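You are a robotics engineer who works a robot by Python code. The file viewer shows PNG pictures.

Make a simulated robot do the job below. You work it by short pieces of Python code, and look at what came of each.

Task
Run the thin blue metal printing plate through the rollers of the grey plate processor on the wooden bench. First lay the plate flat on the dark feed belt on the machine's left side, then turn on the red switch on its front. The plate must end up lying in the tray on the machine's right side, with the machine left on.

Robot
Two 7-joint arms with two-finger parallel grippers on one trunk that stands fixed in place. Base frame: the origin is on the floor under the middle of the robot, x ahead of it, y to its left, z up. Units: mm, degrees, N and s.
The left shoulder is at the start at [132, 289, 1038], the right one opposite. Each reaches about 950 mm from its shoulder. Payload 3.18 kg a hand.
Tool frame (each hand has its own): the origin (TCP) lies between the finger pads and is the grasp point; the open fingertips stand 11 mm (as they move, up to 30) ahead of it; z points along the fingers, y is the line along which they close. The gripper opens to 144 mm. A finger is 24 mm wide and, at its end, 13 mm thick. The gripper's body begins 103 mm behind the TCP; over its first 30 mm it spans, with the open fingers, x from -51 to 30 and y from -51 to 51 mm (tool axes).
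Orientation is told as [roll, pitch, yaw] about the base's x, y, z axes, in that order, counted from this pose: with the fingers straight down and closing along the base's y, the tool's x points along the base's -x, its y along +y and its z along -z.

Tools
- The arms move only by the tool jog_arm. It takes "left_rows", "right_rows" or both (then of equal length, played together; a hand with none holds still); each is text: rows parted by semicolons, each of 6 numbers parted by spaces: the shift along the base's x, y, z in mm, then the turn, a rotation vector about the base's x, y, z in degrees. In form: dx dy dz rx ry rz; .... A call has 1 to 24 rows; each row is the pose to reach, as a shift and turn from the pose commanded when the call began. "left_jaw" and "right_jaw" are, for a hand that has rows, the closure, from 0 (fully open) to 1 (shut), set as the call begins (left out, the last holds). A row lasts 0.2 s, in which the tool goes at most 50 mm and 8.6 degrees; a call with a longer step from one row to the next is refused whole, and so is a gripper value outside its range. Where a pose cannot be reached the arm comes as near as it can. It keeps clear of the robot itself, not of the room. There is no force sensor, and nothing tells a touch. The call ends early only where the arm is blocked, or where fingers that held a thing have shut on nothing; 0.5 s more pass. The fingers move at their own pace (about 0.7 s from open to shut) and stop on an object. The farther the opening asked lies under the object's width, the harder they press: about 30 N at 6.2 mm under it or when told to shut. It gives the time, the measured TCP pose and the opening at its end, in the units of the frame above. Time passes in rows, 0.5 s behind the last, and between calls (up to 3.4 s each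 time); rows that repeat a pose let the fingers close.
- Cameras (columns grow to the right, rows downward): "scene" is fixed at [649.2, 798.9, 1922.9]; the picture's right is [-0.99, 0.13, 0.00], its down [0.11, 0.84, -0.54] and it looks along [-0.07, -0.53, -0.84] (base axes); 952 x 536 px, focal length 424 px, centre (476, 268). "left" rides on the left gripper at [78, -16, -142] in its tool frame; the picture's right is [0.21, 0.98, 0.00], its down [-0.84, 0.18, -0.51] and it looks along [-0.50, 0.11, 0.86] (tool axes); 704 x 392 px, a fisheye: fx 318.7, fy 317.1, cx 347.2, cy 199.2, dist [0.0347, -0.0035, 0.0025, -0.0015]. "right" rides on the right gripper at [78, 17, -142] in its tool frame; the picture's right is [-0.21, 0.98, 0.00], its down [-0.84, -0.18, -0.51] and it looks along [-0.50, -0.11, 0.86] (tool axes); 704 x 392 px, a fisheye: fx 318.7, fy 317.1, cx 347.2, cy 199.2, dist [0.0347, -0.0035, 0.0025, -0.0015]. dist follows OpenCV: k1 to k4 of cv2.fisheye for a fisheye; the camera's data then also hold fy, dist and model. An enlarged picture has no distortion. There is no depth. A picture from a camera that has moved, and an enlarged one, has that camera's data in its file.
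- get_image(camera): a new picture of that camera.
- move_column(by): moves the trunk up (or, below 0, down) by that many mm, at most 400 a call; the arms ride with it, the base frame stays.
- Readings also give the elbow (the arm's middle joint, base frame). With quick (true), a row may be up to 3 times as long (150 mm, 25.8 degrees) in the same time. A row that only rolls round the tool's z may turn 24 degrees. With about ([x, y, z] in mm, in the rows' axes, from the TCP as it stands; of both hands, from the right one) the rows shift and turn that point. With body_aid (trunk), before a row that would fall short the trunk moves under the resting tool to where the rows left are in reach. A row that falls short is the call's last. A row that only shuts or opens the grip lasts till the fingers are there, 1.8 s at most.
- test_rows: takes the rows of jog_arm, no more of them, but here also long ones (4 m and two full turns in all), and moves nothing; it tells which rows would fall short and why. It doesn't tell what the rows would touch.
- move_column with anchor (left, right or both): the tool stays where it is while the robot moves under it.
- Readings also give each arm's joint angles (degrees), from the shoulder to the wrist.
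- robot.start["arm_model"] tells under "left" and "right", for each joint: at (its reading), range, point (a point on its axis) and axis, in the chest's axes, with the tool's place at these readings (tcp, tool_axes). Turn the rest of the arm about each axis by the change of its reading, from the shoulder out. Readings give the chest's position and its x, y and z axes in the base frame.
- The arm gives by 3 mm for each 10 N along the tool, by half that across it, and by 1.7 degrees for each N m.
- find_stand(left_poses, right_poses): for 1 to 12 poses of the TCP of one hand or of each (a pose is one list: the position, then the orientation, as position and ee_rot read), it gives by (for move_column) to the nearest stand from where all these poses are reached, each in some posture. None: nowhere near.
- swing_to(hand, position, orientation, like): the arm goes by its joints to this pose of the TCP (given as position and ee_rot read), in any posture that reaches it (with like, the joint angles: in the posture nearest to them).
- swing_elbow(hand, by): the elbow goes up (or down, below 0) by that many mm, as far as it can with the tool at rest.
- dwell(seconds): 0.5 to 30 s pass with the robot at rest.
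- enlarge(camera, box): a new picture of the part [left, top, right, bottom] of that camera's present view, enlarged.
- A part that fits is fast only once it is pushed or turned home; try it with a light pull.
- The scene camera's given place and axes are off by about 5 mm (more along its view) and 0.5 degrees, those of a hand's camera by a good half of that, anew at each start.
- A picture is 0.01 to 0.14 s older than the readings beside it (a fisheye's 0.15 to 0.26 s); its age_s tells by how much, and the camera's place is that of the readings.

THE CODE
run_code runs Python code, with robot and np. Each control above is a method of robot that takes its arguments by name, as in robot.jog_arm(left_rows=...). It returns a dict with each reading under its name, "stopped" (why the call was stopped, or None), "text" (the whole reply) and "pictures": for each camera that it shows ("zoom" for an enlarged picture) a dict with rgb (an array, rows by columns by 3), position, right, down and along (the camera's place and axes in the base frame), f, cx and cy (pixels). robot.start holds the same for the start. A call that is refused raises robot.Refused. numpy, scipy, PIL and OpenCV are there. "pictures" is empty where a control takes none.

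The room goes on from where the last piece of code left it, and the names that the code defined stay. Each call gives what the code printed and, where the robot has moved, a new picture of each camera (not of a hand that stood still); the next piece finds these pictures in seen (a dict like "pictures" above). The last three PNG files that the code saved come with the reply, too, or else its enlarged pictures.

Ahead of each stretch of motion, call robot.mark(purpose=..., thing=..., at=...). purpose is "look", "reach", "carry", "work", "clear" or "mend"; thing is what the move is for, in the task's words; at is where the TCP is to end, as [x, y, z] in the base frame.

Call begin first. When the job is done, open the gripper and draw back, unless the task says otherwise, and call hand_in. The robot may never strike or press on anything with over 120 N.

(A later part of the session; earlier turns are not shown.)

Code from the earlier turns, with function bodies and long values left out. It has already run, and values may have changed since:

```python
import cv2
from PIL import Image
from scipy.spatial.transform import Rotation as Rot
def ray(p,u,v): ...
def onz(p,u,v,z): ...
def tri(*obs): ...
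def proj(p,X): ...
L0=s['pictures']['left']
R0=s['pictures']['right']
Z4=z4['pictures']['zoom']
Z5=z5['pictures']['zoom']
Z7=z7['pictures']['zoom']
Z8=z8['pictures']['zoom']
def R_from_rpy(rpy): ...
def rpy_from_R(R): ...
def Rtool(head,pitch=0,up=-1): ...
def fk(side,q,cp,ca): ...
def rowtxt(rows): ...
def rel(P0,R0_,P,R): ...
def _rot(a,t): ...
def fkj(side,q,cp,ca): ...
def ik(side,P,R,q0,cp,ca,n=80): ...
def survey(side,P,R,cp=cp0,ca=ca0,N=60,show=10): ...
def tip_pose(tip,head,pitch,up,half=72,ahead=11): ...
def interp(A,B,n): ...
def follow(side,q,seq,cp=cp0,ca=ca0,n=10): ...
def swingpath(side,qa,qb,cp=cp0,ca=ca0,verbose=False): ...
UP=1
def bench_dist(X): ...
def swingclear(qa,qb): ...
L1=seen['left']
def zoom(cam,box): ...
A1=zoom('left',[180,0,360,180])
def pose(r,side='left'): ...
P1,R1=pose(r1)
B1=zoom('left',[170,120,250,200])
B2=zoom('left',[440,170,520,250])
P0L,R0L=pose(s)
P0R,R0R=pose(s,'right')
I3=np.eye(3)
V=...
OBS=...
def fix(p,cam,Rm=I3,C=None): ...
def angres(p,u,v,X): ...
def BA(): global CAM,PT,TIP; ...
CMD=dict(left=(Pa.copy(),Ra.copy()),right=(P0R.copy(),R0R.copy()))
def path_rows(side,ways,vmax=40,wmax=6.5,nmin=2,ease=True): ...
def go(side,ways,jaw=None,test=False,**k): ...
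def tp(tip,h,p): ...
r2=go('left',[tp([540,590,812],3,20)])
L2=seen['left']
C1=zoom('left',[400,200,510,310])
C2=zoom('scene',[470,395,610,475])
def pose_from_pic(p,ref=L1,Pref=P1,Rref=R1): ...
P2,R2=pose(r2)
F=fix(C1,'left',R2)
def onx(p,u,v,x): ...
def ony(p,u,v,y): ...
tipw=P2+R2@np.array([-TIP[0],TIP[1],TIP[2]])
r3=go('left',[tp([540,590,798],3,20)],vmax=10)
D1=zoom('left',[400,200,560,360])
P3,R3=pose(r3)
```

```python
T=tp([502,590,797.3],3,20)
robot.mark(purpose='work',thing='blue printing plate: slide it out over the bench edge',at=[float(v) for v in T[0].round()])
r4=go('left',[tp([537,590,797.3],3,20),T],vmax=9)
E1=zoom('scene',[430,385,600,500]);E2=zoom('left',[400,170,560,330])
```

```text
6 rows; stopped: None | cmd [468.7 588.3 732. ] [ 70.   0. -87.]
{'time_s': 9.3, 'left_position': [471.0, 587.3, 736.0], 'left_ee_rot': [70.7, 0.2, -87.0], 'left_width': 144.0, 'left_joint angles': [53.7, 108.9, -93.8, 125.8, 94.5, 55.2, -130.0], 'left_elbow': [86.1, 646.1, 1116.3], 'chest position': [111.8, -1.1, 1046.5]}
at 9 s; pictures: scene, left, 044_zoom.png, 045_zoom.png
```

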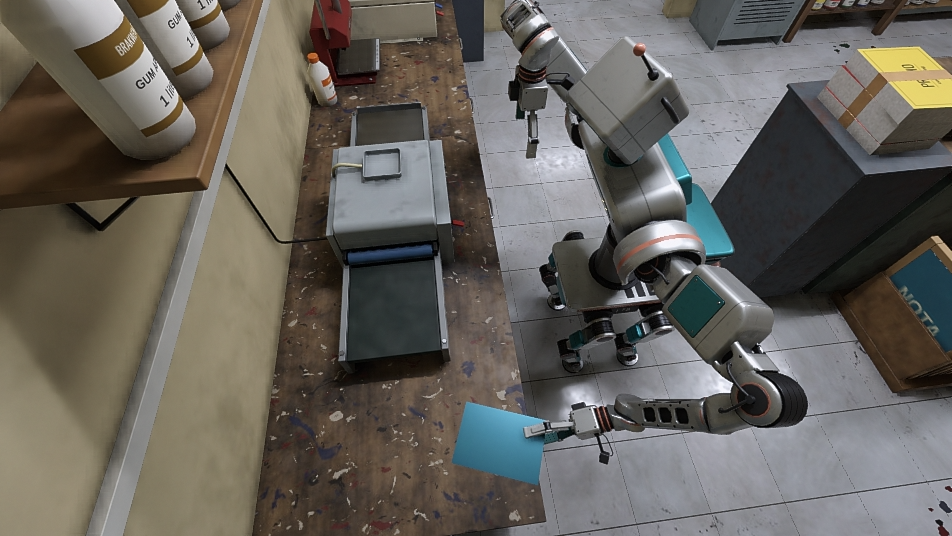

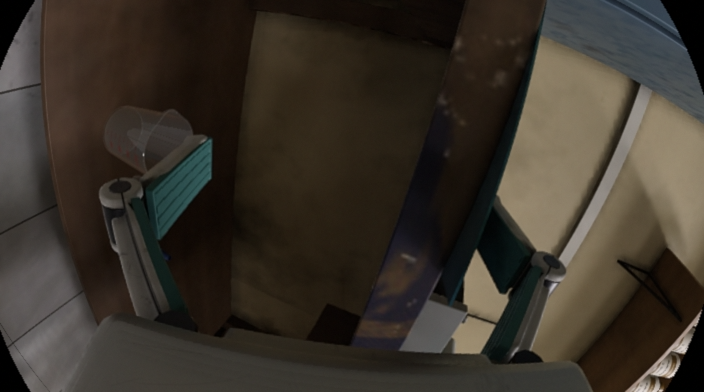

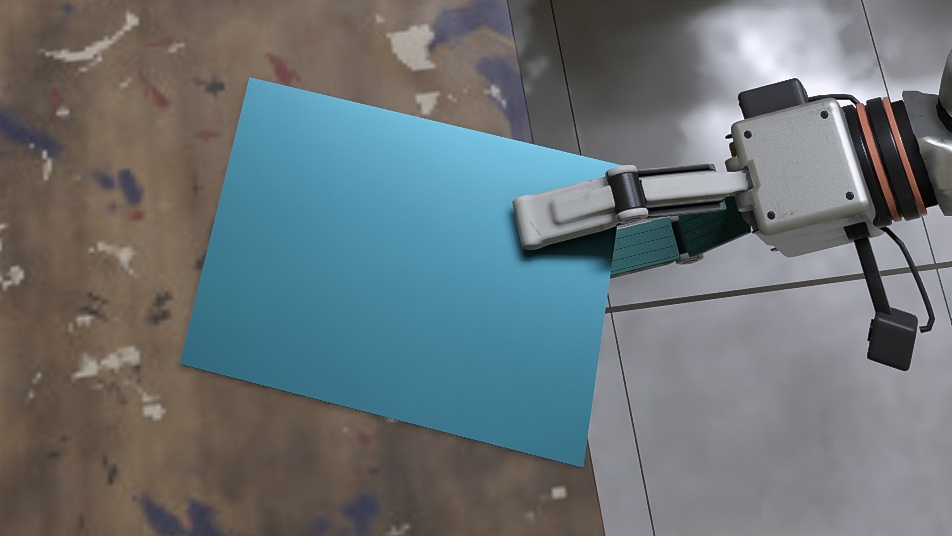

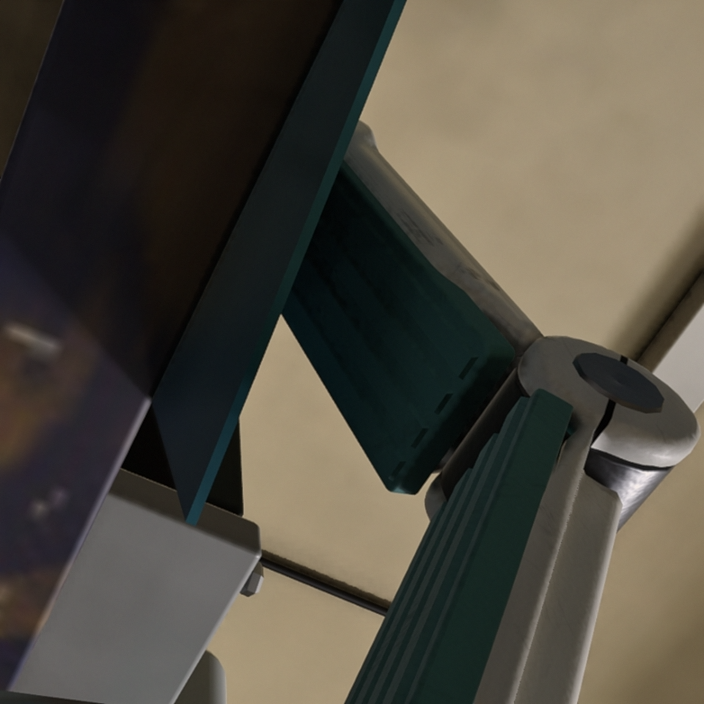

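```python
F=fix(E1,'scene')
pb,pc,pd=[onz(F,*uv,800.3) for uv in [(584,467),(180,364),(250,78)]]
pa=pb+pd-pc;print(pa,pb,pc,pd,'long axis',np.degrees(np.arctan2(*(pc-pb)[1::-1])),np.degrees(np.arctan2(*(pc-pd)[1::-1]))-90)
G=(np.array([455,583,799.8]),Rtool(11,0,UP))
robot.mark(purpose='reach',thing='blue printing plate',at=[455,583,800])
r5=go('left',[tp([501,590,808],4,18),G],vmax=30,wmax=7)
F1=zoom('left',[300,130,460,290]);F2=zoom('scene',[470,390,620,480])
```

```text
[442.3 565.3 800.3] [493.7 706.  800.3] [691.4 634.6 800.3] [640.1 493.9 800.3] long axis -19.86088823973092 -20.056277726304515
5 rows; stopped: None | cmd [455.  583.  799.8] [ 90.   0. -79.]
{'time_s': 10.9, 'left_position': [454.2, 582.4, 798.8], 'left_ee_rot': [89.8, -0.1, -78.8], 'left_width': 144.0, 'left_joint angles': [60.3, 106.2, -105.6, 130.4, 80.6, 87.5, -145.7], 'left_elbow': [82.4, 646.5, 1092.8], 'chest position': [113.3, -0.6, 1046.9]}
at 11 s; pictures: scene, left, 049_zoom.png, 050_zoom.png
```

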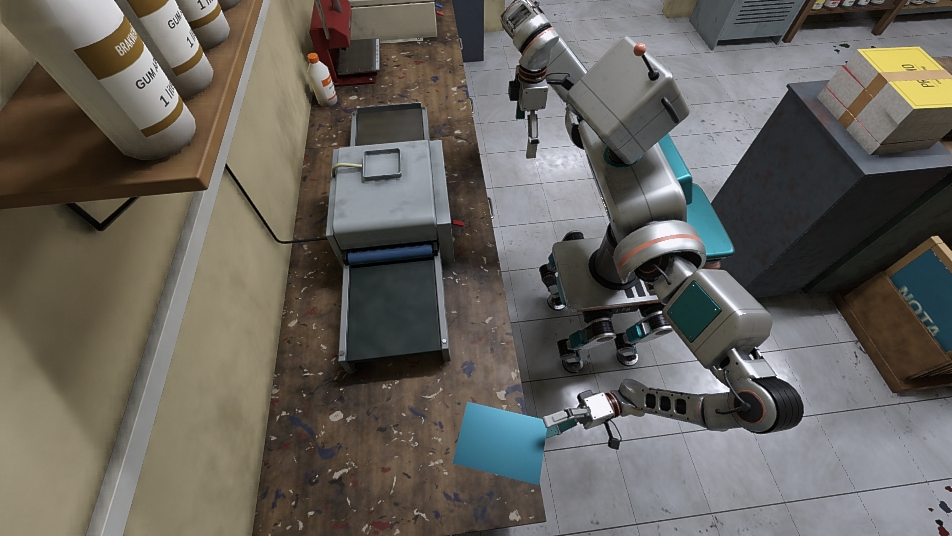

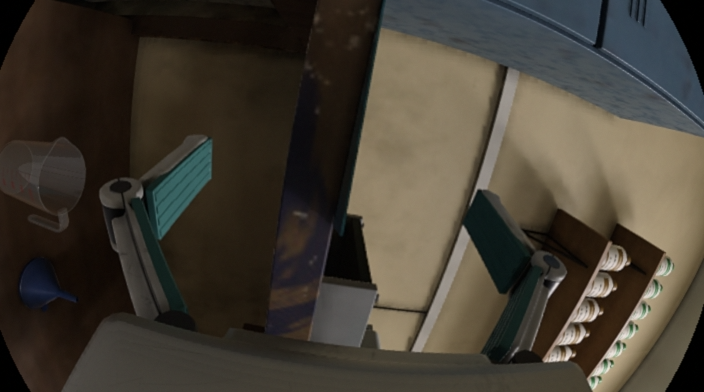

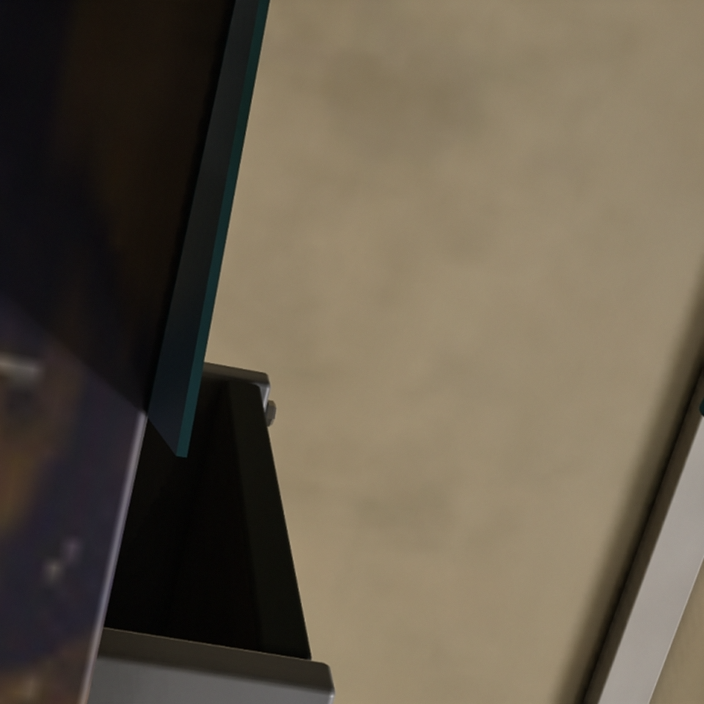

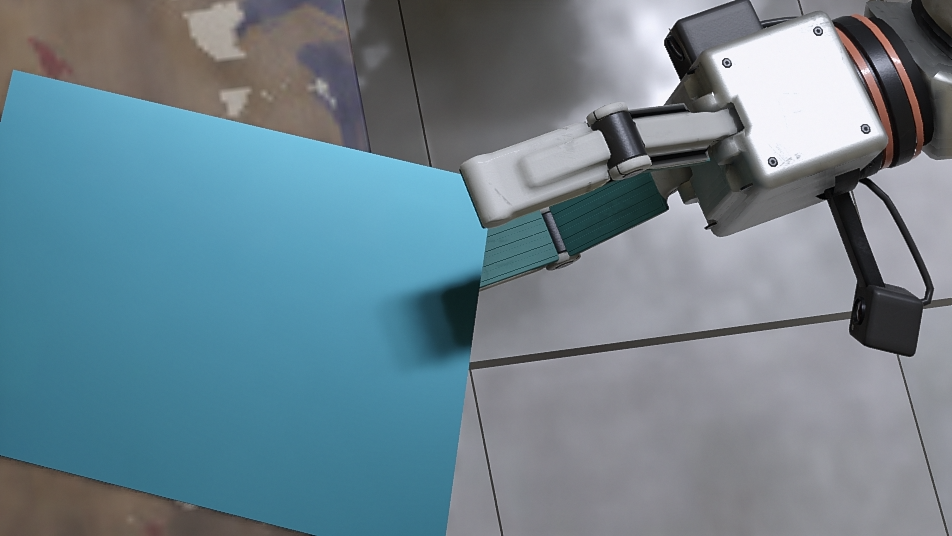

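```python
P5,R5=pose(r5)
def toolcam(p,R):
    # camera in tool frame (nominal mount + fitted error)
    o=dict(p);o['position']=np.array([77.8,-16.4,-142.3])
    al=np.array([-.4965,.1066,.8615]);rt=np.array([.2098,.9777,0]);o['along']=al;o['right']=rt;o['down']=np.cross(al,rt)
    return fix(o,'left',I3)
Ft=toolcam(F1,R5);at=G[1].T@(pa-G[0]);print('expected corner in tool',at)
c_top=onz(Ft,187,457,at[2]);c_bot=onz(Ft,177,456,at[2]);print(c_top,c_bot)
mid=(onz(toolcam(B1,R1),394,515,8.8)+onz(toolcam(B2,R1),179,457,8.8))/2;print('jaw mid',mid,onz(toolcam(B1,R1),394,515,8.8))
off=(c_top[1]+c_bot[1])/2-mid[1];print('plate above jaw middle by',off)
if abs(off)<1.0:
    r6=robot.jog_arm(left_rows='0 0 0 0 0 0',left_jaw=1);print(r6['text'])
    G1=zoom('left',[280,130,440,290]);G2=zoom('scene',[440,390,620,495])
```

```text
expected corner in tool [-14.9   0.5 -15.8]
[-15.9   3.6 -15.8] [-16.    2.4 -15.8]
jaw mid [-11.9   1.2   8.8] [-12.2 -71.9   8.8]
plate above jaw middle by 1.8549682670857557
at 11 s; pictures: none, as the robot has not moved
```

```python
G=(G[0]+[0,0,1.8],G[1])
r6=go('left',[G],jaw=1,nmin=1,ease=False)
G1=zoom('left',[280,130,440,290]);G2=zoom('scene',[440,390,620,495])
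```

```text
1 rows; stopped: None | cmd [455.  583.  801.6] [ 90.   0. -79.]
{'time_s': 12.1, 'left_position': [455.7, 582.1, 800.6], 'left_ee_rot': [89.9, -0.1, -78.8], 'left_width': 1.2, 'left_joint angles': [60.3, 106.4, -105.3, 130.6, 80.7, 87.4, -145.6], 'left_elbow': [79.9, 643.4, 1095.3], 'chest position': [113.3, -0.6, 1046.9]}
at 12 s; pictures: scene, left, 054_zoom.png, 055_zoom.png
```

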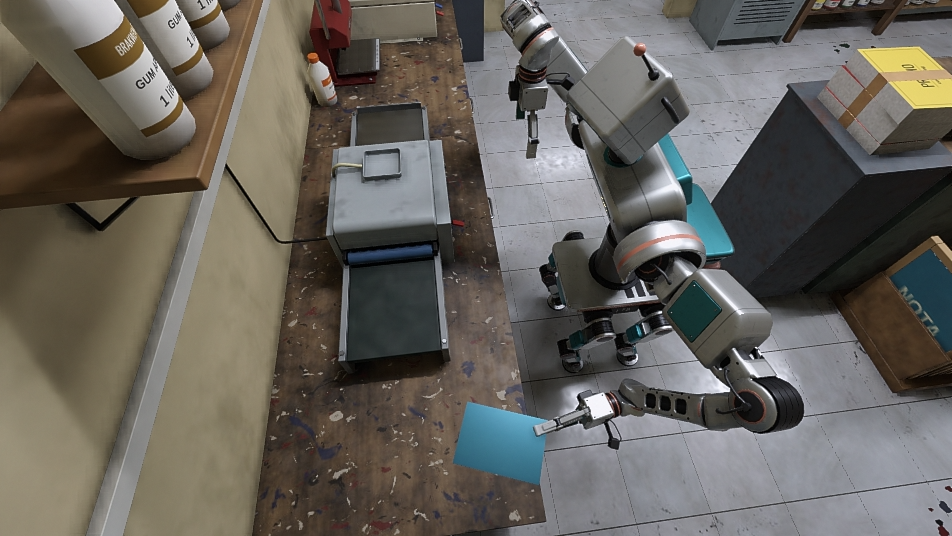

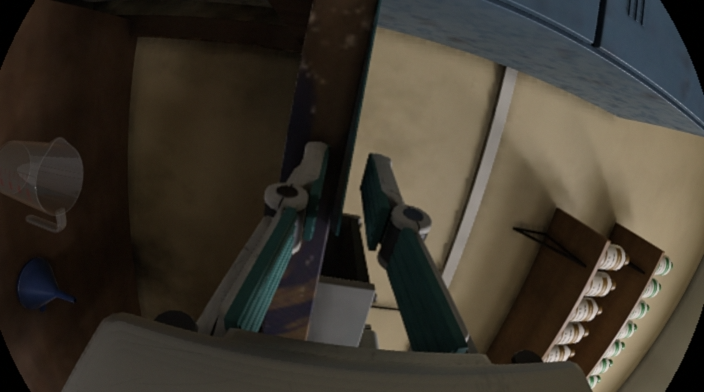

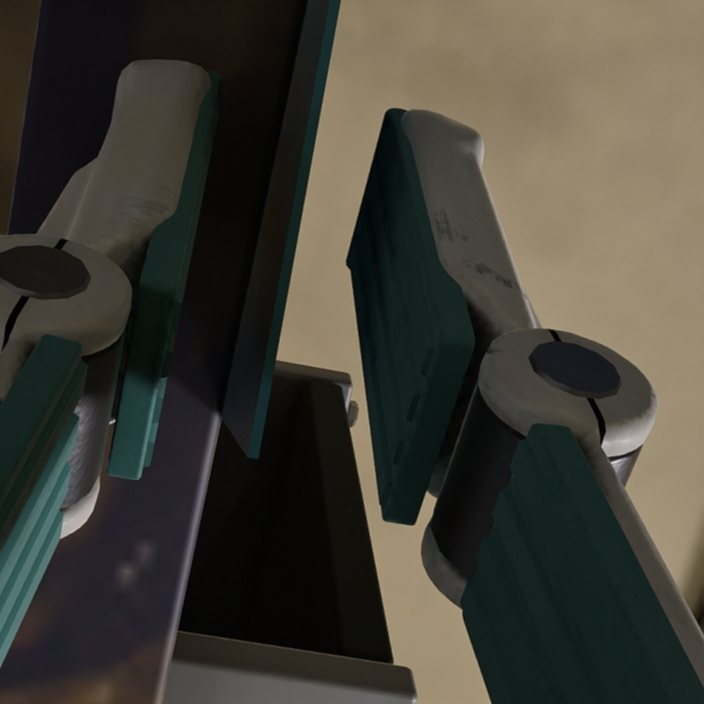

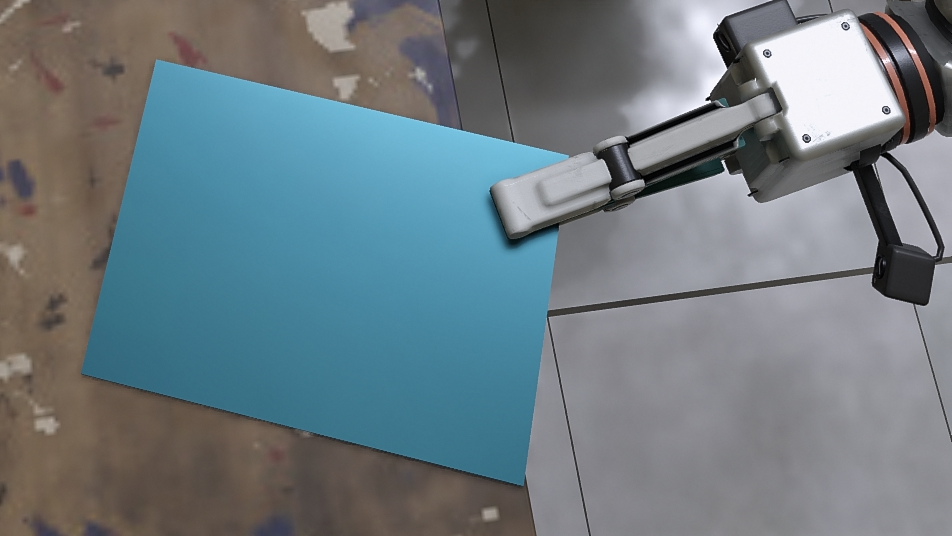

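```python
F=fix(G2,'scene')
pb,pc,pd=[onz(F,*uv,800.3) for uv in [(523,486),(82,374),(156,60)]];pa=pb+pd-pc
print(pa,pb,pc,pd,'tip',onz(F,489,187,803),onz(F,509,240,803))
plate_t=np.array([G[1].T@(p-G[0]) for p in (pa,pb,pc,pd)]);plate_t[:,1]=0;print(plate_t)
belt=[onz(fix(Z7,'scene'),*uv,886.5) for uv in [(786,284),(152,360)]]+[onz(fix(Z8,'scene'),*uv,886.5) for uv in [(739,217),(178,280)]];print('belt',belt)
print('rails',[onz(fix(Z7,'scene'),*uv,893) for uv in [(838,274),(795,277),(140,360),(92,361)]])
Rp=Rtool(11-70,0,UP)
w=plate_t@Rp.T;print(w,'tipcorners',[Rp@np.array([a,0,29]) for a in(-12.5,12.5)])
xc=np.mean([b[0] for b in belt])
Pp=np.array([xc-w[:,0].mean(),381.5+31.3+5,912]);print(Pp,Pp+w)
def bez(pts,t):
    pts=np.array(pts,float)
    while len(pts)>1:pts=pts[:-1]*(1-t)+pts[1:]*t
    return pts[0]
ctrl=[[455,583,801.6,11],[458,586,880,11],[520,590,975,-12],[690,510,960,-55],[Pp[0],Pp[1]+2,945,-59],[Pp[0],Pp[1],912,-59]]
ways=[]
for t in np.linspace(0,1,41)[1:]:
    v=bez(ctrl,t);ways.append((v[:3],Rtool(v[3],0,UP)))
o,w_,mg,m6=follow('left',np.array(r6['left_joint angles']),[G]+ways,n=1);print(w_,mg,m6)
for (P,R),(q,el) in list(zip(ways,o))[1::3]:
    c=P+plate_t@R.T;print(P,'min y',c[:,1].min().round(),'max x',c[:,0].max().round(),q.round(),el.round())
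go('left',ways,test=True,vmax=32,wmax=6)
```

```text
[441.  565.2 800.3] [491.3 706.3 800.3] [688.3 635.3 800.3] [638.  494.2 800.3] tip [482.3 575.5 803. ] [477.3 600.9 803. ]
[[ -14.8    0.   -17.1]
 [ 114.1    0.    59.1]
 [   6.9    0.   239. ]
 [-122.1    0.   162.7]]
belt [array([692.7, 379. , 886.5]), array([928.1, 380.8, 886.5]), array([692.3, 101.6, 886.5]), array([929.1, 105.2, 886.5])]
rails [array([672.8, 380. , 893. ]), array([688.8, 379.3, 893. ]), array([930.7, 382.9, 893. ]), array([948.2, 381.2, 893. ])]
[[ -21.5    7.1    0. ]
 [ 128.3    8.1    0. ]
 [ 129.  -201.3    0. ]
 [ -20.8 -202.3    0. ]] tipcorners [array([  4.2, -31.3,   0. ]), array([ 25.7, -18.4,   0. ])]
[756.8 417.8 912. ] [[735.3 424.9 912. ]
 [885.1 425.9 912. ]
 [885.8 216.5 912. ]
 [736.  215.5 912. ]]
0.26211460647392026 10.310747189702965 50.739607205697055
[457.3 583.7 821.5] min y 493.0 max x 691.0 [  60.  110. -103.  133.   82.   84. -143.] [  70.  640. 1111.]
[466.7 583.6 851. ] min y 484.0 max x 703.0 [  59.  115.  -98.  134.   83.   77. -137.] [  57.  631. 1136.]
[483.6 580.8 878.3] min y 466.0 max x 722.0 [  58.  118.  -92.  133.   82.   69. -127.] [  50.  623. 1157.]
[507.3 574.5 901.8] min y 440.0 max x 746.0 [  57.  120.  -85.  129.   78.   61. -115.] [  51.  619. 1168.]
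[536.7 564.2 920.7] min y 410.0 max x 772.0 [  55.  119.  -77.  124.   70.   55. -101.] [  62.  622. 1168.]
[570.2 550.  934.5] min y 377.0 max x 795.0 [ 52. 115. -68. 117.  58.  52. -86.] [  83.  630. 1157.]
[605.8 532.2 943.4] min y 345.0 max x 816.0 [ 46. 110. -56. 109.  44.  51. -71.] [ 111.  639. 1136.]
[641.6 511.7 947.6] min y 315.0 max x 834.0 [ 39. 102. -41. 100.  26.  51. -54.] [ 142.  648. 1096.]
[675.3 489.7 947.7] min y 288.0 max x 848.0 [ 35.  87. -22.  91.  -6.  51. -29.] [ 168.  650. 1012.]
[705.  467.7 944.4] min y 264.0 max x 860.0 [ 52.  74. -27.  83. -30.  60. -16.] [211. 634. 951.]
[729.  447.4 938.3] min y 244.0 max x 871.0 [ 62.  67. -32.  76. -39.  67. -15.] [251. 616. 931.]
[746.  430.9 930. ] min y 228.0 max x 879.0 [ 66.  63. -35.  71. -44.  70. -15.] [277. 602. 921.]
[755.1 420.4 919.8] min y 218.0 max x 885.0 [ 68.  60. -37.  68. -45.  72. -17.] [290. 593. 915.]
16 rows; every row is in reach
at 12 s; pictures: scene
```

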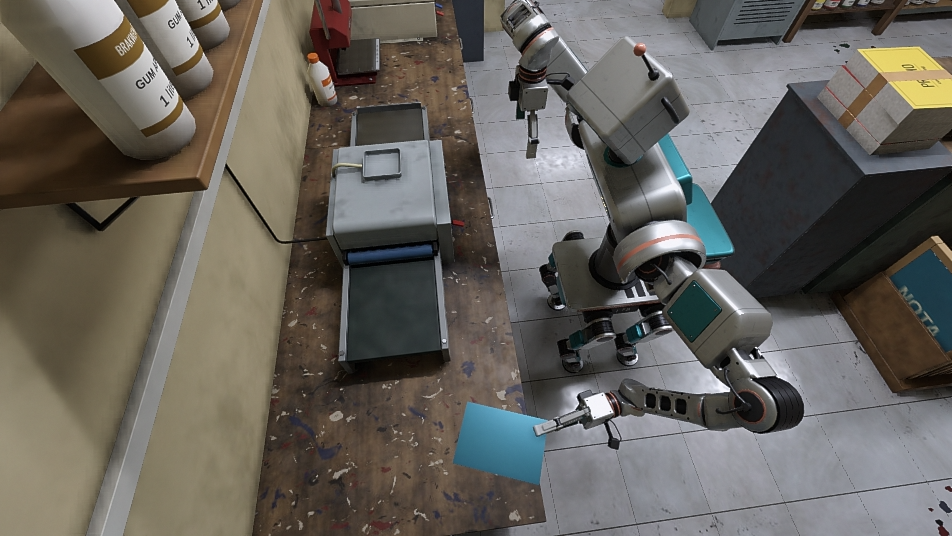

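```python
robot.mark(purpose='carry',thing='blue printing plate onto the feed belt',at=[757,417,888])
r7=go('left',ways,vmax=32,wmax=6)
H1=zoom('left',[270,20,430,290]);H2=zoom('scene',[320,270,480,400])
```

```text
16 rows; stopped: None | cmd [756.8 417.8 912. ] [  90.    0. -149.]
{'time_s': 16.0, 'left_position': [756.7, 417.0, 912.6], 'left_ee_rot': [90.0, 0.1, -149.1], 'left_width': 1.2, 'left_joint angles': [69.2, 59.7, -39.1, 67.7, -44.0, 71.8, -18.2], 'left_elbow': [292.9, 594.6, 914.2], 'chest position': [113.9, -0.6, 1046.4]}
at 16 s; pictures: scene, left, 061_zoom.png, 062_zoom.png
```

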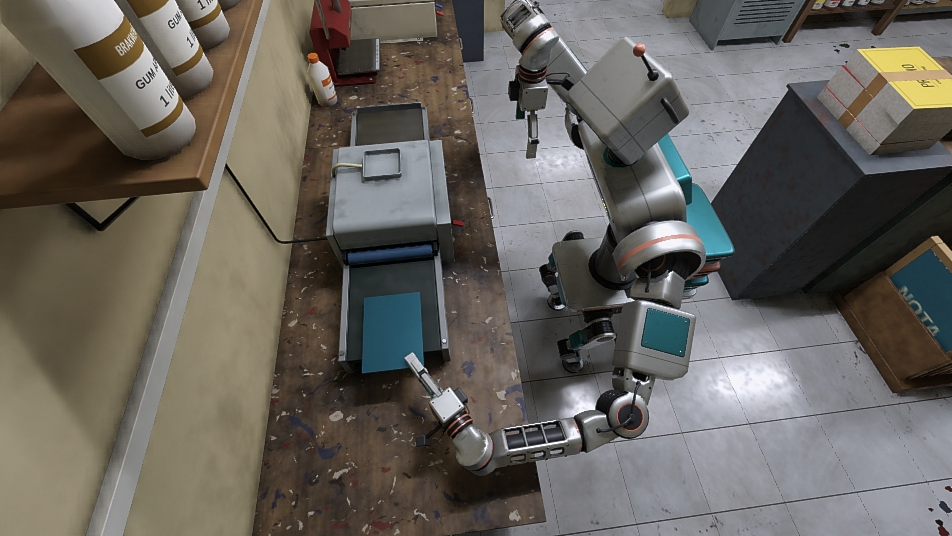

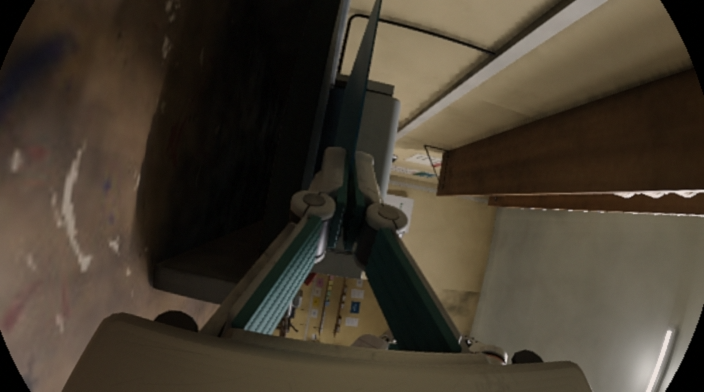

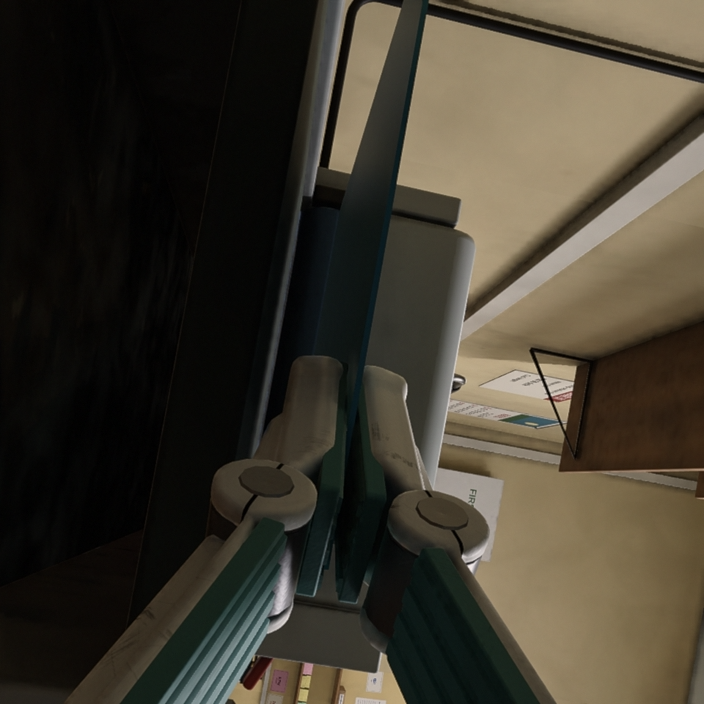

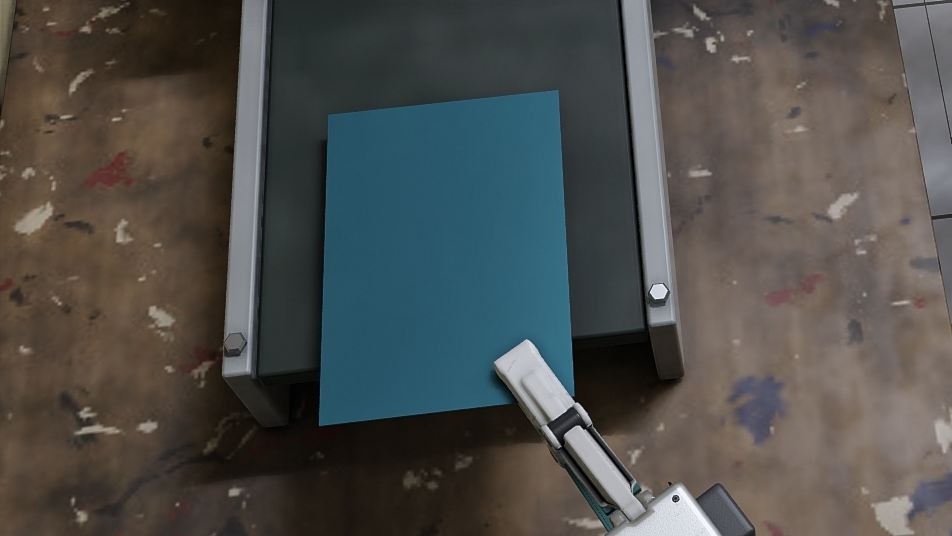

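```python
P7,R7=pose(r7);Pc,Rc=CMD['left']
F=fix(H2,'scene')
print([onz(F,*uv,912.3) for uv in [(319,425),(328,115),(559,90)]],'tip',onz(F,527,339,917),onz(F,493,364,917))
def cmdcam(p,P,R):
    o=toolcam(p,R);o['position']=P+R@(o['position']-[0,1.2,0])
    for k in('right','down','along'):o[k]=R@o[k]
    return o
Fc=cmdcam(H1,Pc,Rc)
im=np.clip((H1['rgb']/255.)**0.45*1.25,0,1);im=(im*255).astype(np.uint8).copy()
for z,col in[(886.5,(255,0,0)),(866.5,(255,255,0))]:
    for u in proj(Fc,[[x,380,z] for x in range(700,930,15)]):cv2.circle(im,tuple(int(round(a)) for a in u),1,col,-1)
for u in proj(Fc,[Pc+Rc@(plate_t[i]*(1-t)+plate_t[(i+1)%4]*t) for i in range(4) for t in np.linspace(0,1,8)]):cv2.circle(im,tuple(int(round(a)) for a in u),1,(255,0,255),-1)
Image.fromarray(im).resize((1056,1056)).save('ov.png')
```

```text
[array([884.8, 426. , 912.3]), array([884.2, 218.4, 912.3]), array([734.3, 217.6, 912.3])] tip [761.1 389.2 917. ] [781.8 402.5 917. ]
at 16 s; pictures: ov.png
```

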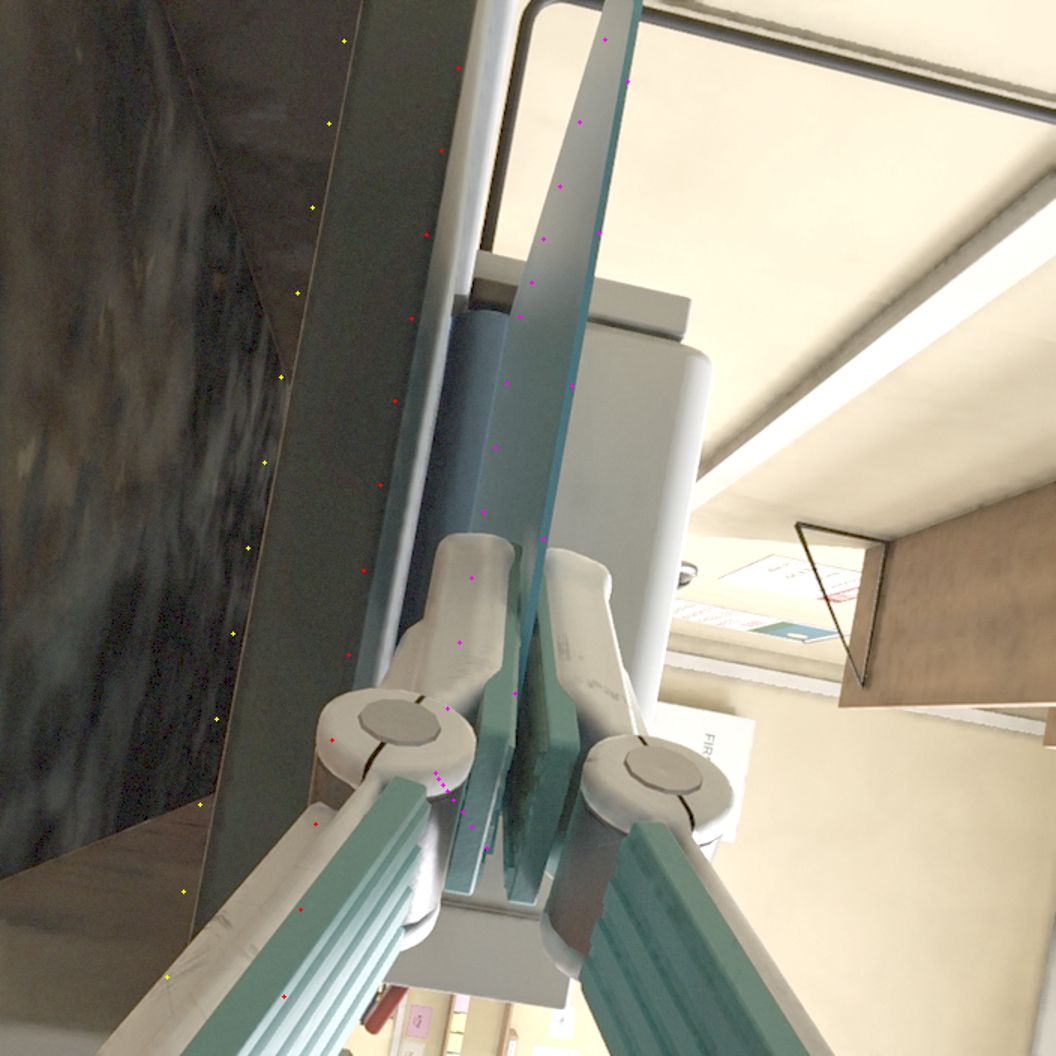

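```python
r8=go('left',[(np.array([757.5,415.5,890.3]),Rp)],vmax=12)
J1=zoom('left',[270,20,430,290]);J2=zoom('scene',[320,270,480,400])
im=np.clip((J1['rgb']/255.)**0.45*1.25,0,1);Image.fromarray((im*255).astype(np.uint8)).save('ov.png');Image.fromarray(J2['rgb']).save('sc.png')
```

```text
3 rows; stopped: None | cmd [757.5 415.5 890.3] [  90.    0. -149.]
{'time_s': 17.1, 'left_position': [757.6, 415.0, 890.7], 'left_ee_rot': [90.1, 0.1, -149.2], 'left_width': 1.2, 'left_joint angles': [67.8, 58.4, -39.0, 66.2, -43.8, 72.5, -20.8], 'left_elbow': [296.7, 586.9, 906.7], 'chest position': [113.9, -0.6, 1046.4]}
at 17 s; pictures: scene, left, ov.png, sc.png
```

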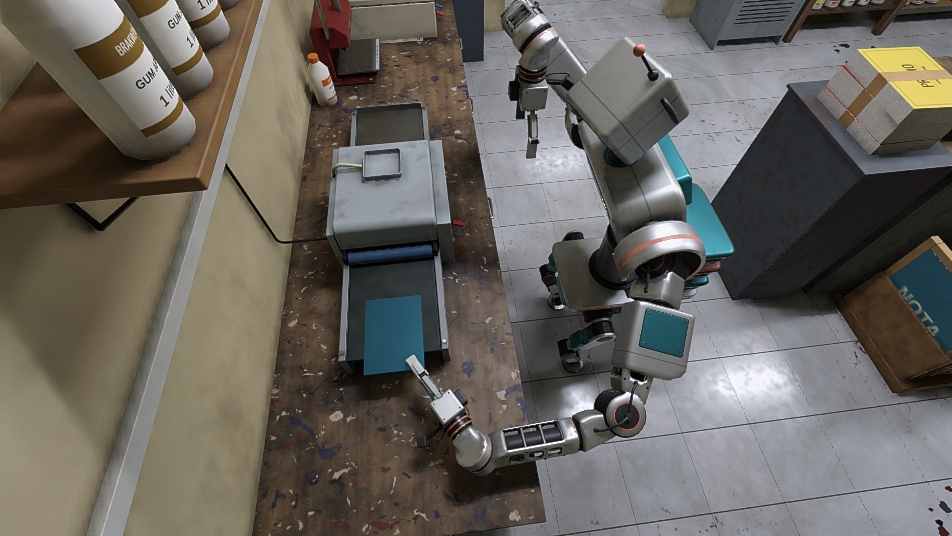

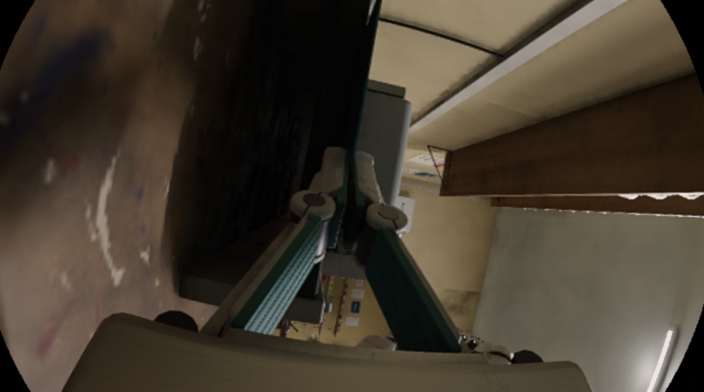

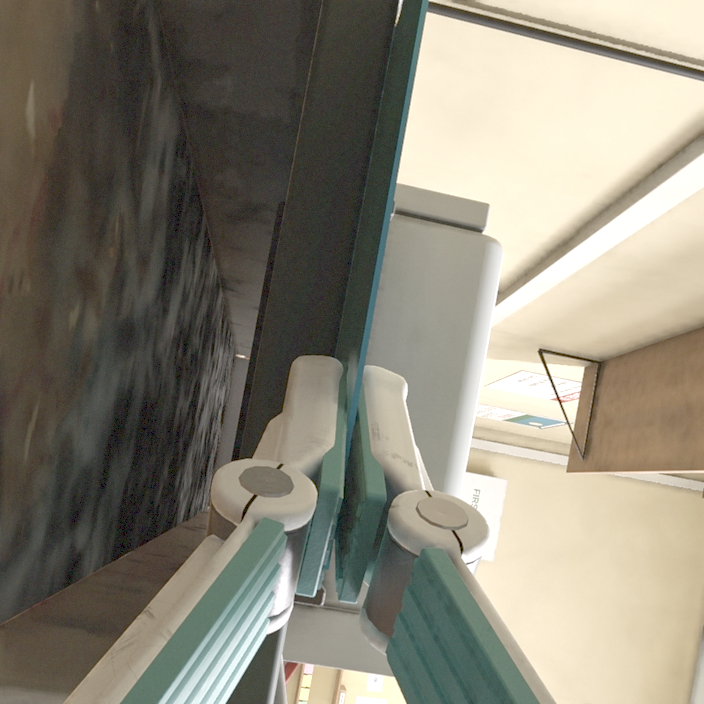

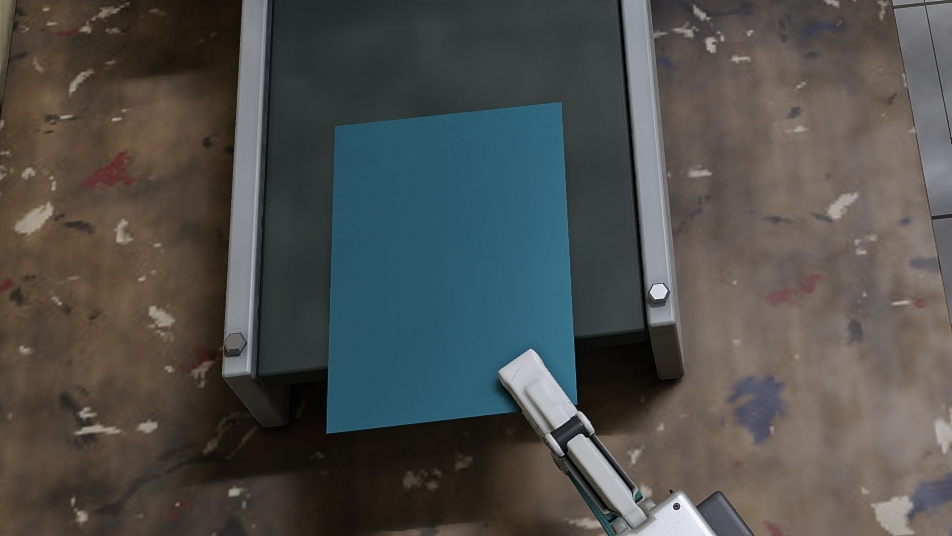

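```python
F=fix(J2,'scene');print([onz(F,*uv,889.7) for uv in [(327,433),(335,126),(562,102),(578,405)]])
Rq=Rtool(-52,0,UP);print([Rq@np.array([a,0,27.5]) for a in(-12.2,12.2)])
Q=np.array([802.5,460,889.8])
print(robot.test_rows(left_rows=rowtxt(path_rows('left',[(Q,Rq),(Q+[0,-48,0],Rq)])))['text'])
robot.mark(purpose='clear',thing='blue printing plate',at=[float(v) for v in Q])
r=robot.jog_arm(left_rows='0 0 0 0 0 0',left_jaw=0.82);print(r['left_width'],r['stopped'])
if r['left_width']>15:
    r9=go('left',[(Q,Rq)],vmax=28)
    K1=zoom('left',[270,20,430,290]);K2=zoom('scene',[320,270,480,400])
    im=np.clip((K1['rgb']/255.)**0.45*1.25,0,1);Image.fromarray((im*255).astype(np.uint8)).save('ov.png');Image.fromarray(K2['rgb']).save('sc.png')
```

```text
[array([885.2, 423.2, 889.7]), array([884.7, 214.3, 889.7]), array([734.7, 214. , 889.7]), array([735.2, 423.8, 889.7])]
[array([  7.3, -29.2,   0. ]), array([ 26.5, -14.2,   0. ])]
every row is in reach
26.0 None
4 rows; stopped: None | cmd [802.5 460.  889.8] [  90.    0. -142.]
{'time_s': 19.4, 'left_position': [803.0, 460.0, 888.6], 'left_ee_rot': [90.1, 0.1, -142.2], 'left_width': 26.0, 'left_joint angles': [73.5, 54.2, -39.9, 53.8, -46.7, 73.5, -21.9], 'left_elbow': [324.1, 570.1, 907.9], 'chest position': [113.9, -0.6, 1046.4]}
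at 19 s; pictures: scene, left, ov.png, sc.png
```

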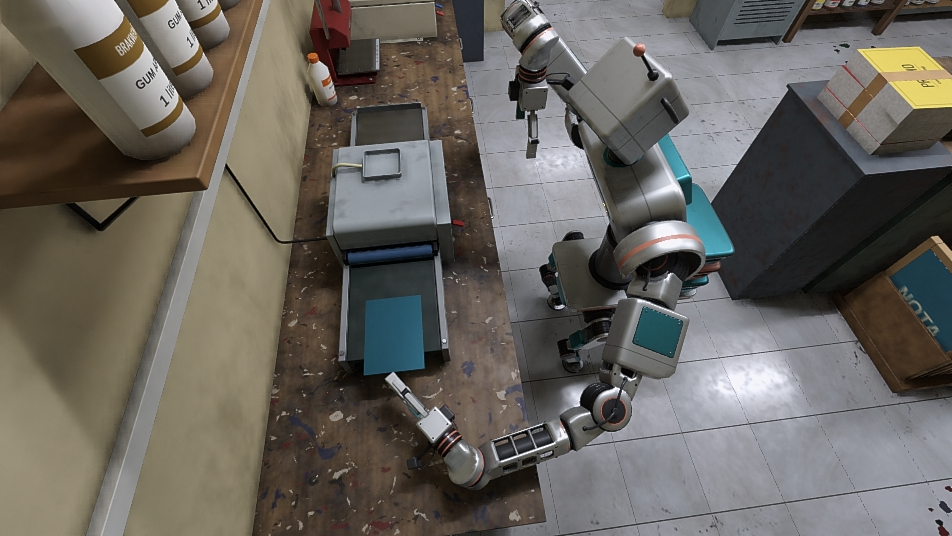

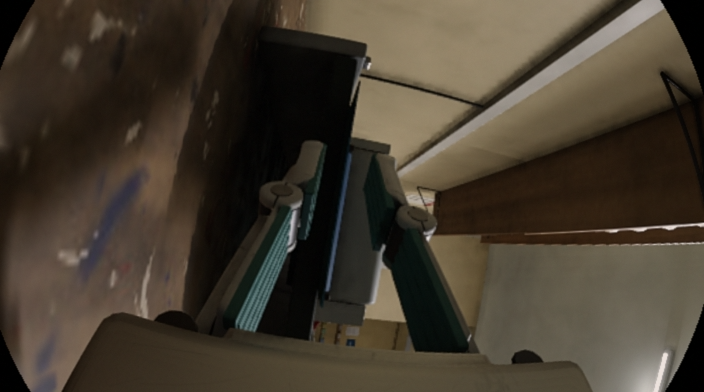

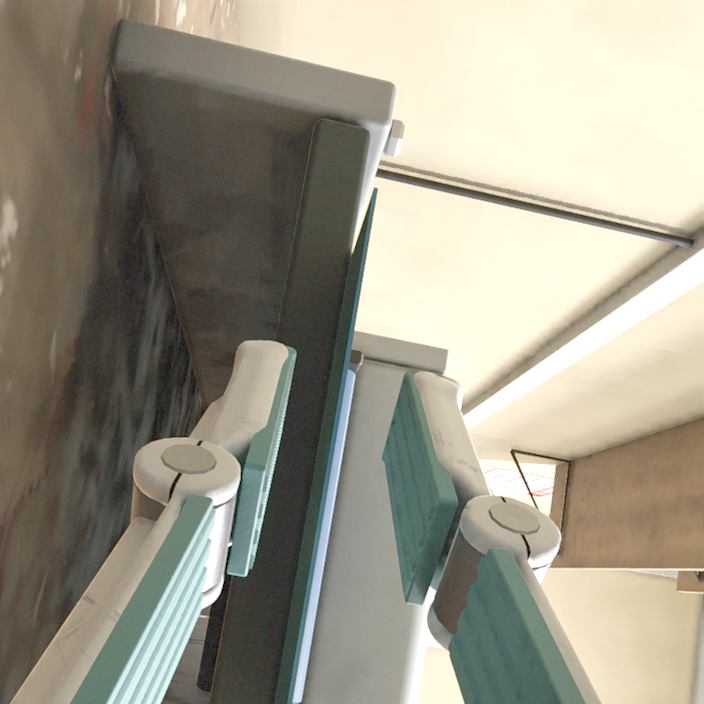

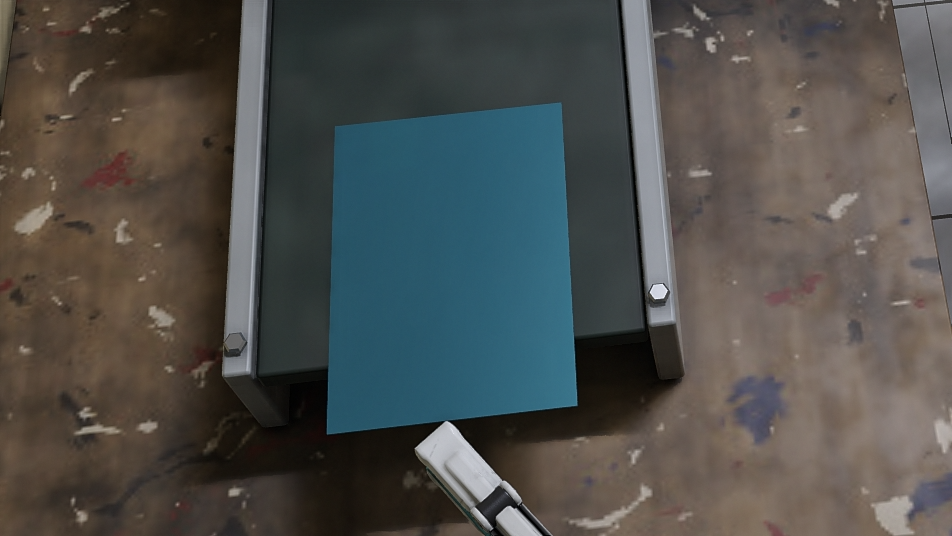

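```python
F=fix(K2,'scene');cs=[onz(F,*uv,889.3) for uv in [(327,434),(335,126),(562,102),(578,406)]];print(cs)
tipc=onz(F,447,420,905);print('tip corner',tipc,'belt end',onz(F,610,333,888),onz(F,290,373,888))
assert tipc[1]>cs[0][1]+3
robot.mark(purpose='work',thing='blue printing plate: push it fully onto the feed belt',at=[802.5,412,891])
r=go('left',[(Q+[0,0,1.2],Rq)],jaw=1,nmin=1,ease=False)
r10=go('left',[(np.array([802.5,412,891]),Rq)],vmax=12)
K3=zoom('left',[270,20,430,290]);K4=zoom('scene',[320,260,480,390])
im=np.clip((K3['rgb']/255.)**0.45*1.25,0,1);Image.fromarray((im*255).astype(np.uint8)).save('ov.png');Image.fromarray(K4['rgb']).save('sc.png')
```

```text
[array([885.3, 423.7, 889.3]), array([884.8, 214.1, 889.3]), array([734.7, 213.8, 889.3]), array([735.3, 424.2, 889.3])]
tip corner [811.4 429.2 905. ] belt end [713.3 379.6 888. ] [908.9 382.1 888. ]
1 rows; stopped: None | cmd [802.5 460.  891. ] [  90.    0. -142.]
{'time_s': 20.1, 'left_position': [802.0, 459.3, 890.2], 'left_ee_rot': [90.2, 0.2, -142.2], 'left_width': 0.1, 'left_joint angles': [73.6, 54.3, -39.9, 54.0, -46.7, 73.4, -21.6], 'left_elbow': [322.7, 570.9, 910.1], 'chest position': [113.9, -0.6, 1046.4]}
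5 rows; stopped: None | cmd [802.5 412.  891. ] [  90.    0. -142.]
{'time_s': 21.8, 'left_position': [803.9, 411.8, 890.1], 'left_ee_rot': [90.2, 0.3, -142.2], 'left_width': 0.1, 'left_joint angles': [70.0, 54.3, -38.8, 63.9, -44.7, 63.2, -16.2], 'left_elbow': [311.4, 571.5, 901.3], 'chest position': [113.9, -0.6, 1046.4]}
at 22 s; pictures: scene, left, ov.png, sc.png
```

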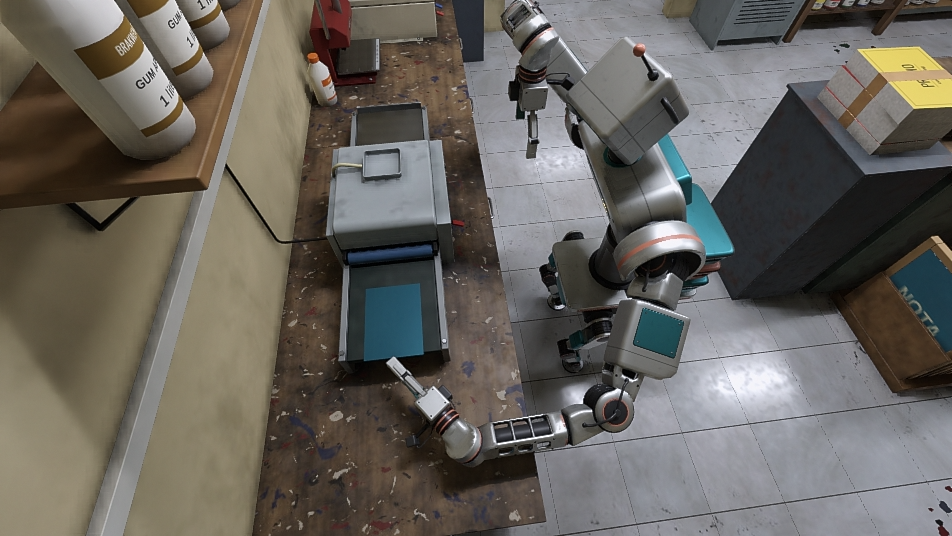

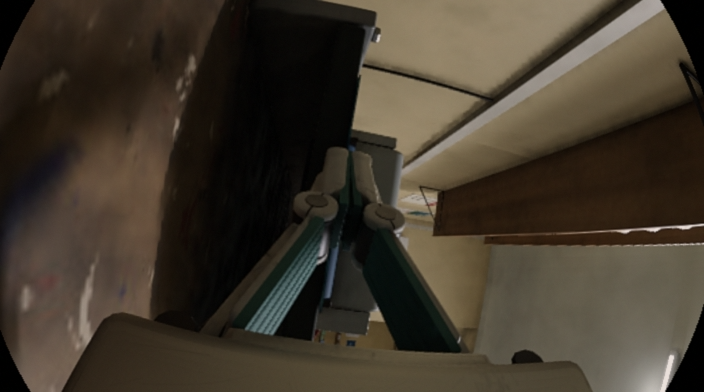

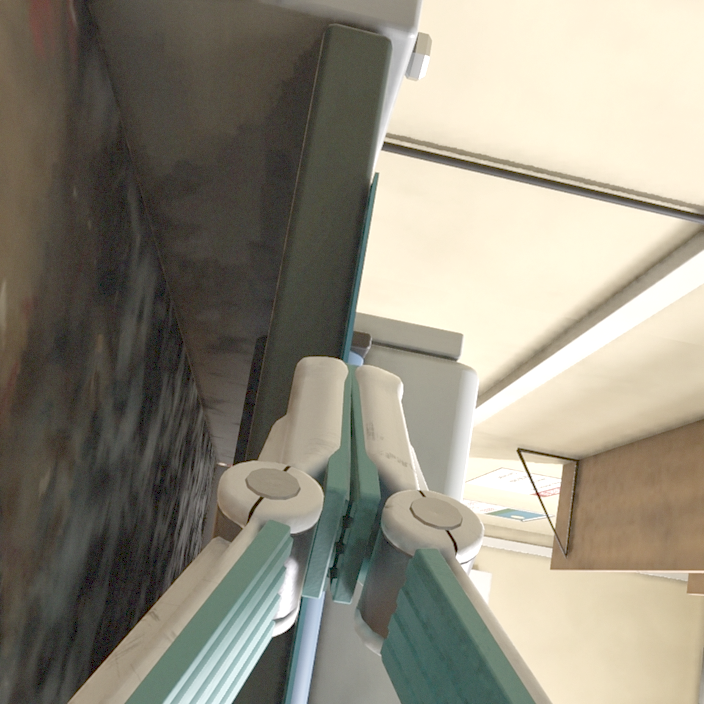

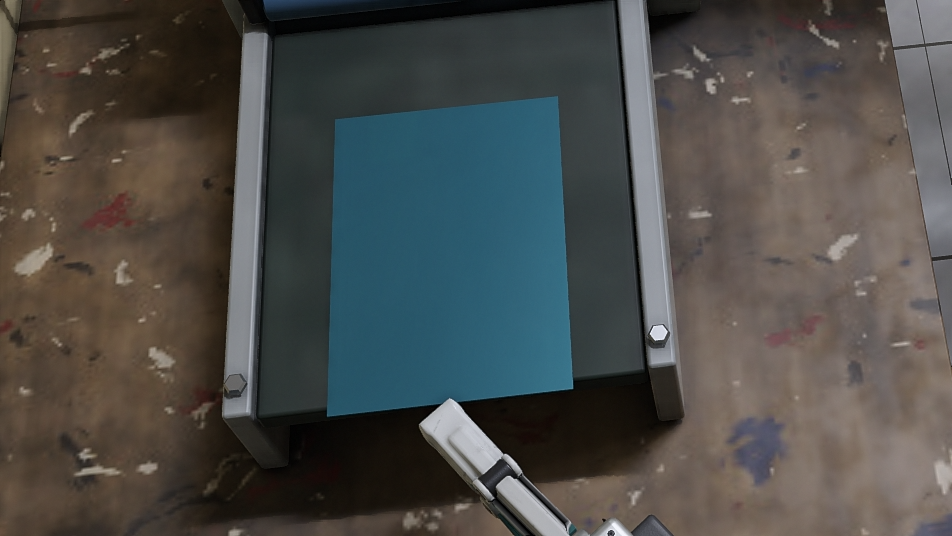

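```python
F=fix(K4,'scene');print([onz(F,*uv,889.3) for uv in [(327,416),(335,119),(558,96),(573,389)]])
F4=fix(Z4,'right',R0R);F5=fix(Z5,'scene')
print('tip top',tri((F5,528,226),(F4,288,219)),'base top',tri((F5,464,215),(F4,311,364)))
print('panel top corner',tri((F5,449,227),(fix(R0,'right',R0R),491,254)))
print('black plate',[onx(F4,*uv,629) for uv in [(243,344),(352,326),(398,431),(281,451)]])
print('lever side y=7',[ony(F5,*uv,7) for uv in [(465,224),(529,234),(524,249),(462,238)]])
M1=zoom('scene',[440,210,476,236]);M2=zoom('right',[270,170,470,290])
for h,p in[(-55,0),(-45,0),(-60,10)]:
    Rs=Rtool(h,p,UP)
    w2=[(np.array([780,440,900]),Rq),(np.array([620,420,930]),Rq),(np.array([570,200,900]),Rs),(np.array([590,20,885]),Rs),(np.array([590,20,935]),Rs)]
    go('left',w2,test=True,vmax=45)
    o,w_,mg,m6=follow('left',np.array(r10['left_joint angles']),[CMD['left']]+w2,n=8);print(w_,mg,m6,o[-2])
for p in (90,60,45):
    Rs=Rot.from_euler('y',-(90-p),degrees=True).as_matrix()@R0R
    go('right',[(np.array([560,0,915]),Rs),(np.array([585,0,915]),Rs),(np.array([585,0,960]),Rs)],test=True)
```

```text
[array([886.2, 386.5, 889.3]), array([885.6, 177. , 889.3]), array([735.6, 177. , 889.3]), array([736.4, 387. , 889.3])]
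tip top (array([592.6,  -0.4, 915.4]), [0.8, 0.8]) base top (array([624.2,  -0.7, 928.3]), [0.9, 0.9])
panel top corner (array([633.3,  59.2, 994.8]), [1.0, 1.0])
black plate [array([629. , -11.9, 909.1]), array([629. ,  13.6, 909.4]), array([629. ,  13.1, 949.3]), array([629. , -12.4, 949.5])]
lever side y=7 [array([624.9,   7. , 931.8]), array([593.5,   7. , 919.2]), array([596.3,   7. , 907.5]), array([626.9,   7. , 921. ])]
16 rows; every row is in reach
0.1376024567469734 10.603357509858029 0.0313213920785344 (array([ 62.7,  46.6, -61.9, 129.9,   5.1, -22.7, -28.3]), array([315.2, 533.3, 838.5]))
16 rows; every row is in reach
0.1376024567469734 4.760299832825808 4.029592285670049 (array([ 28.6,  13.2, -25.9, 134.1,  41.9, -48.7, -84.9]), array([192.7, 357.5, 684.9]))
16 rows; every row is in reach
0.253750228552618 3.6498433021537338 7.896243614780212 (array([ -52. ,  135.6,   52.2,  129.7,  128.5,   33.5, -147.5]), array([ 406.5,  524.7, 1089.5]))
11 rows; every row is in reach
11 rows; every row is in reach
11 rows; right hand would fall short: row 1, 2, 3, 4, 5, 6, 7, 8, 9, 10, 11 (row 1: the arm would meet the robot's body; short by 5.0 mm and 1.0 degrees; another posture of the arm reaches the last pose; with body_aid the robot looks for a place from which the rows are in reach)
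at 22 s; pictures: scene, 083_zoom.png, 084_zoom.png
```

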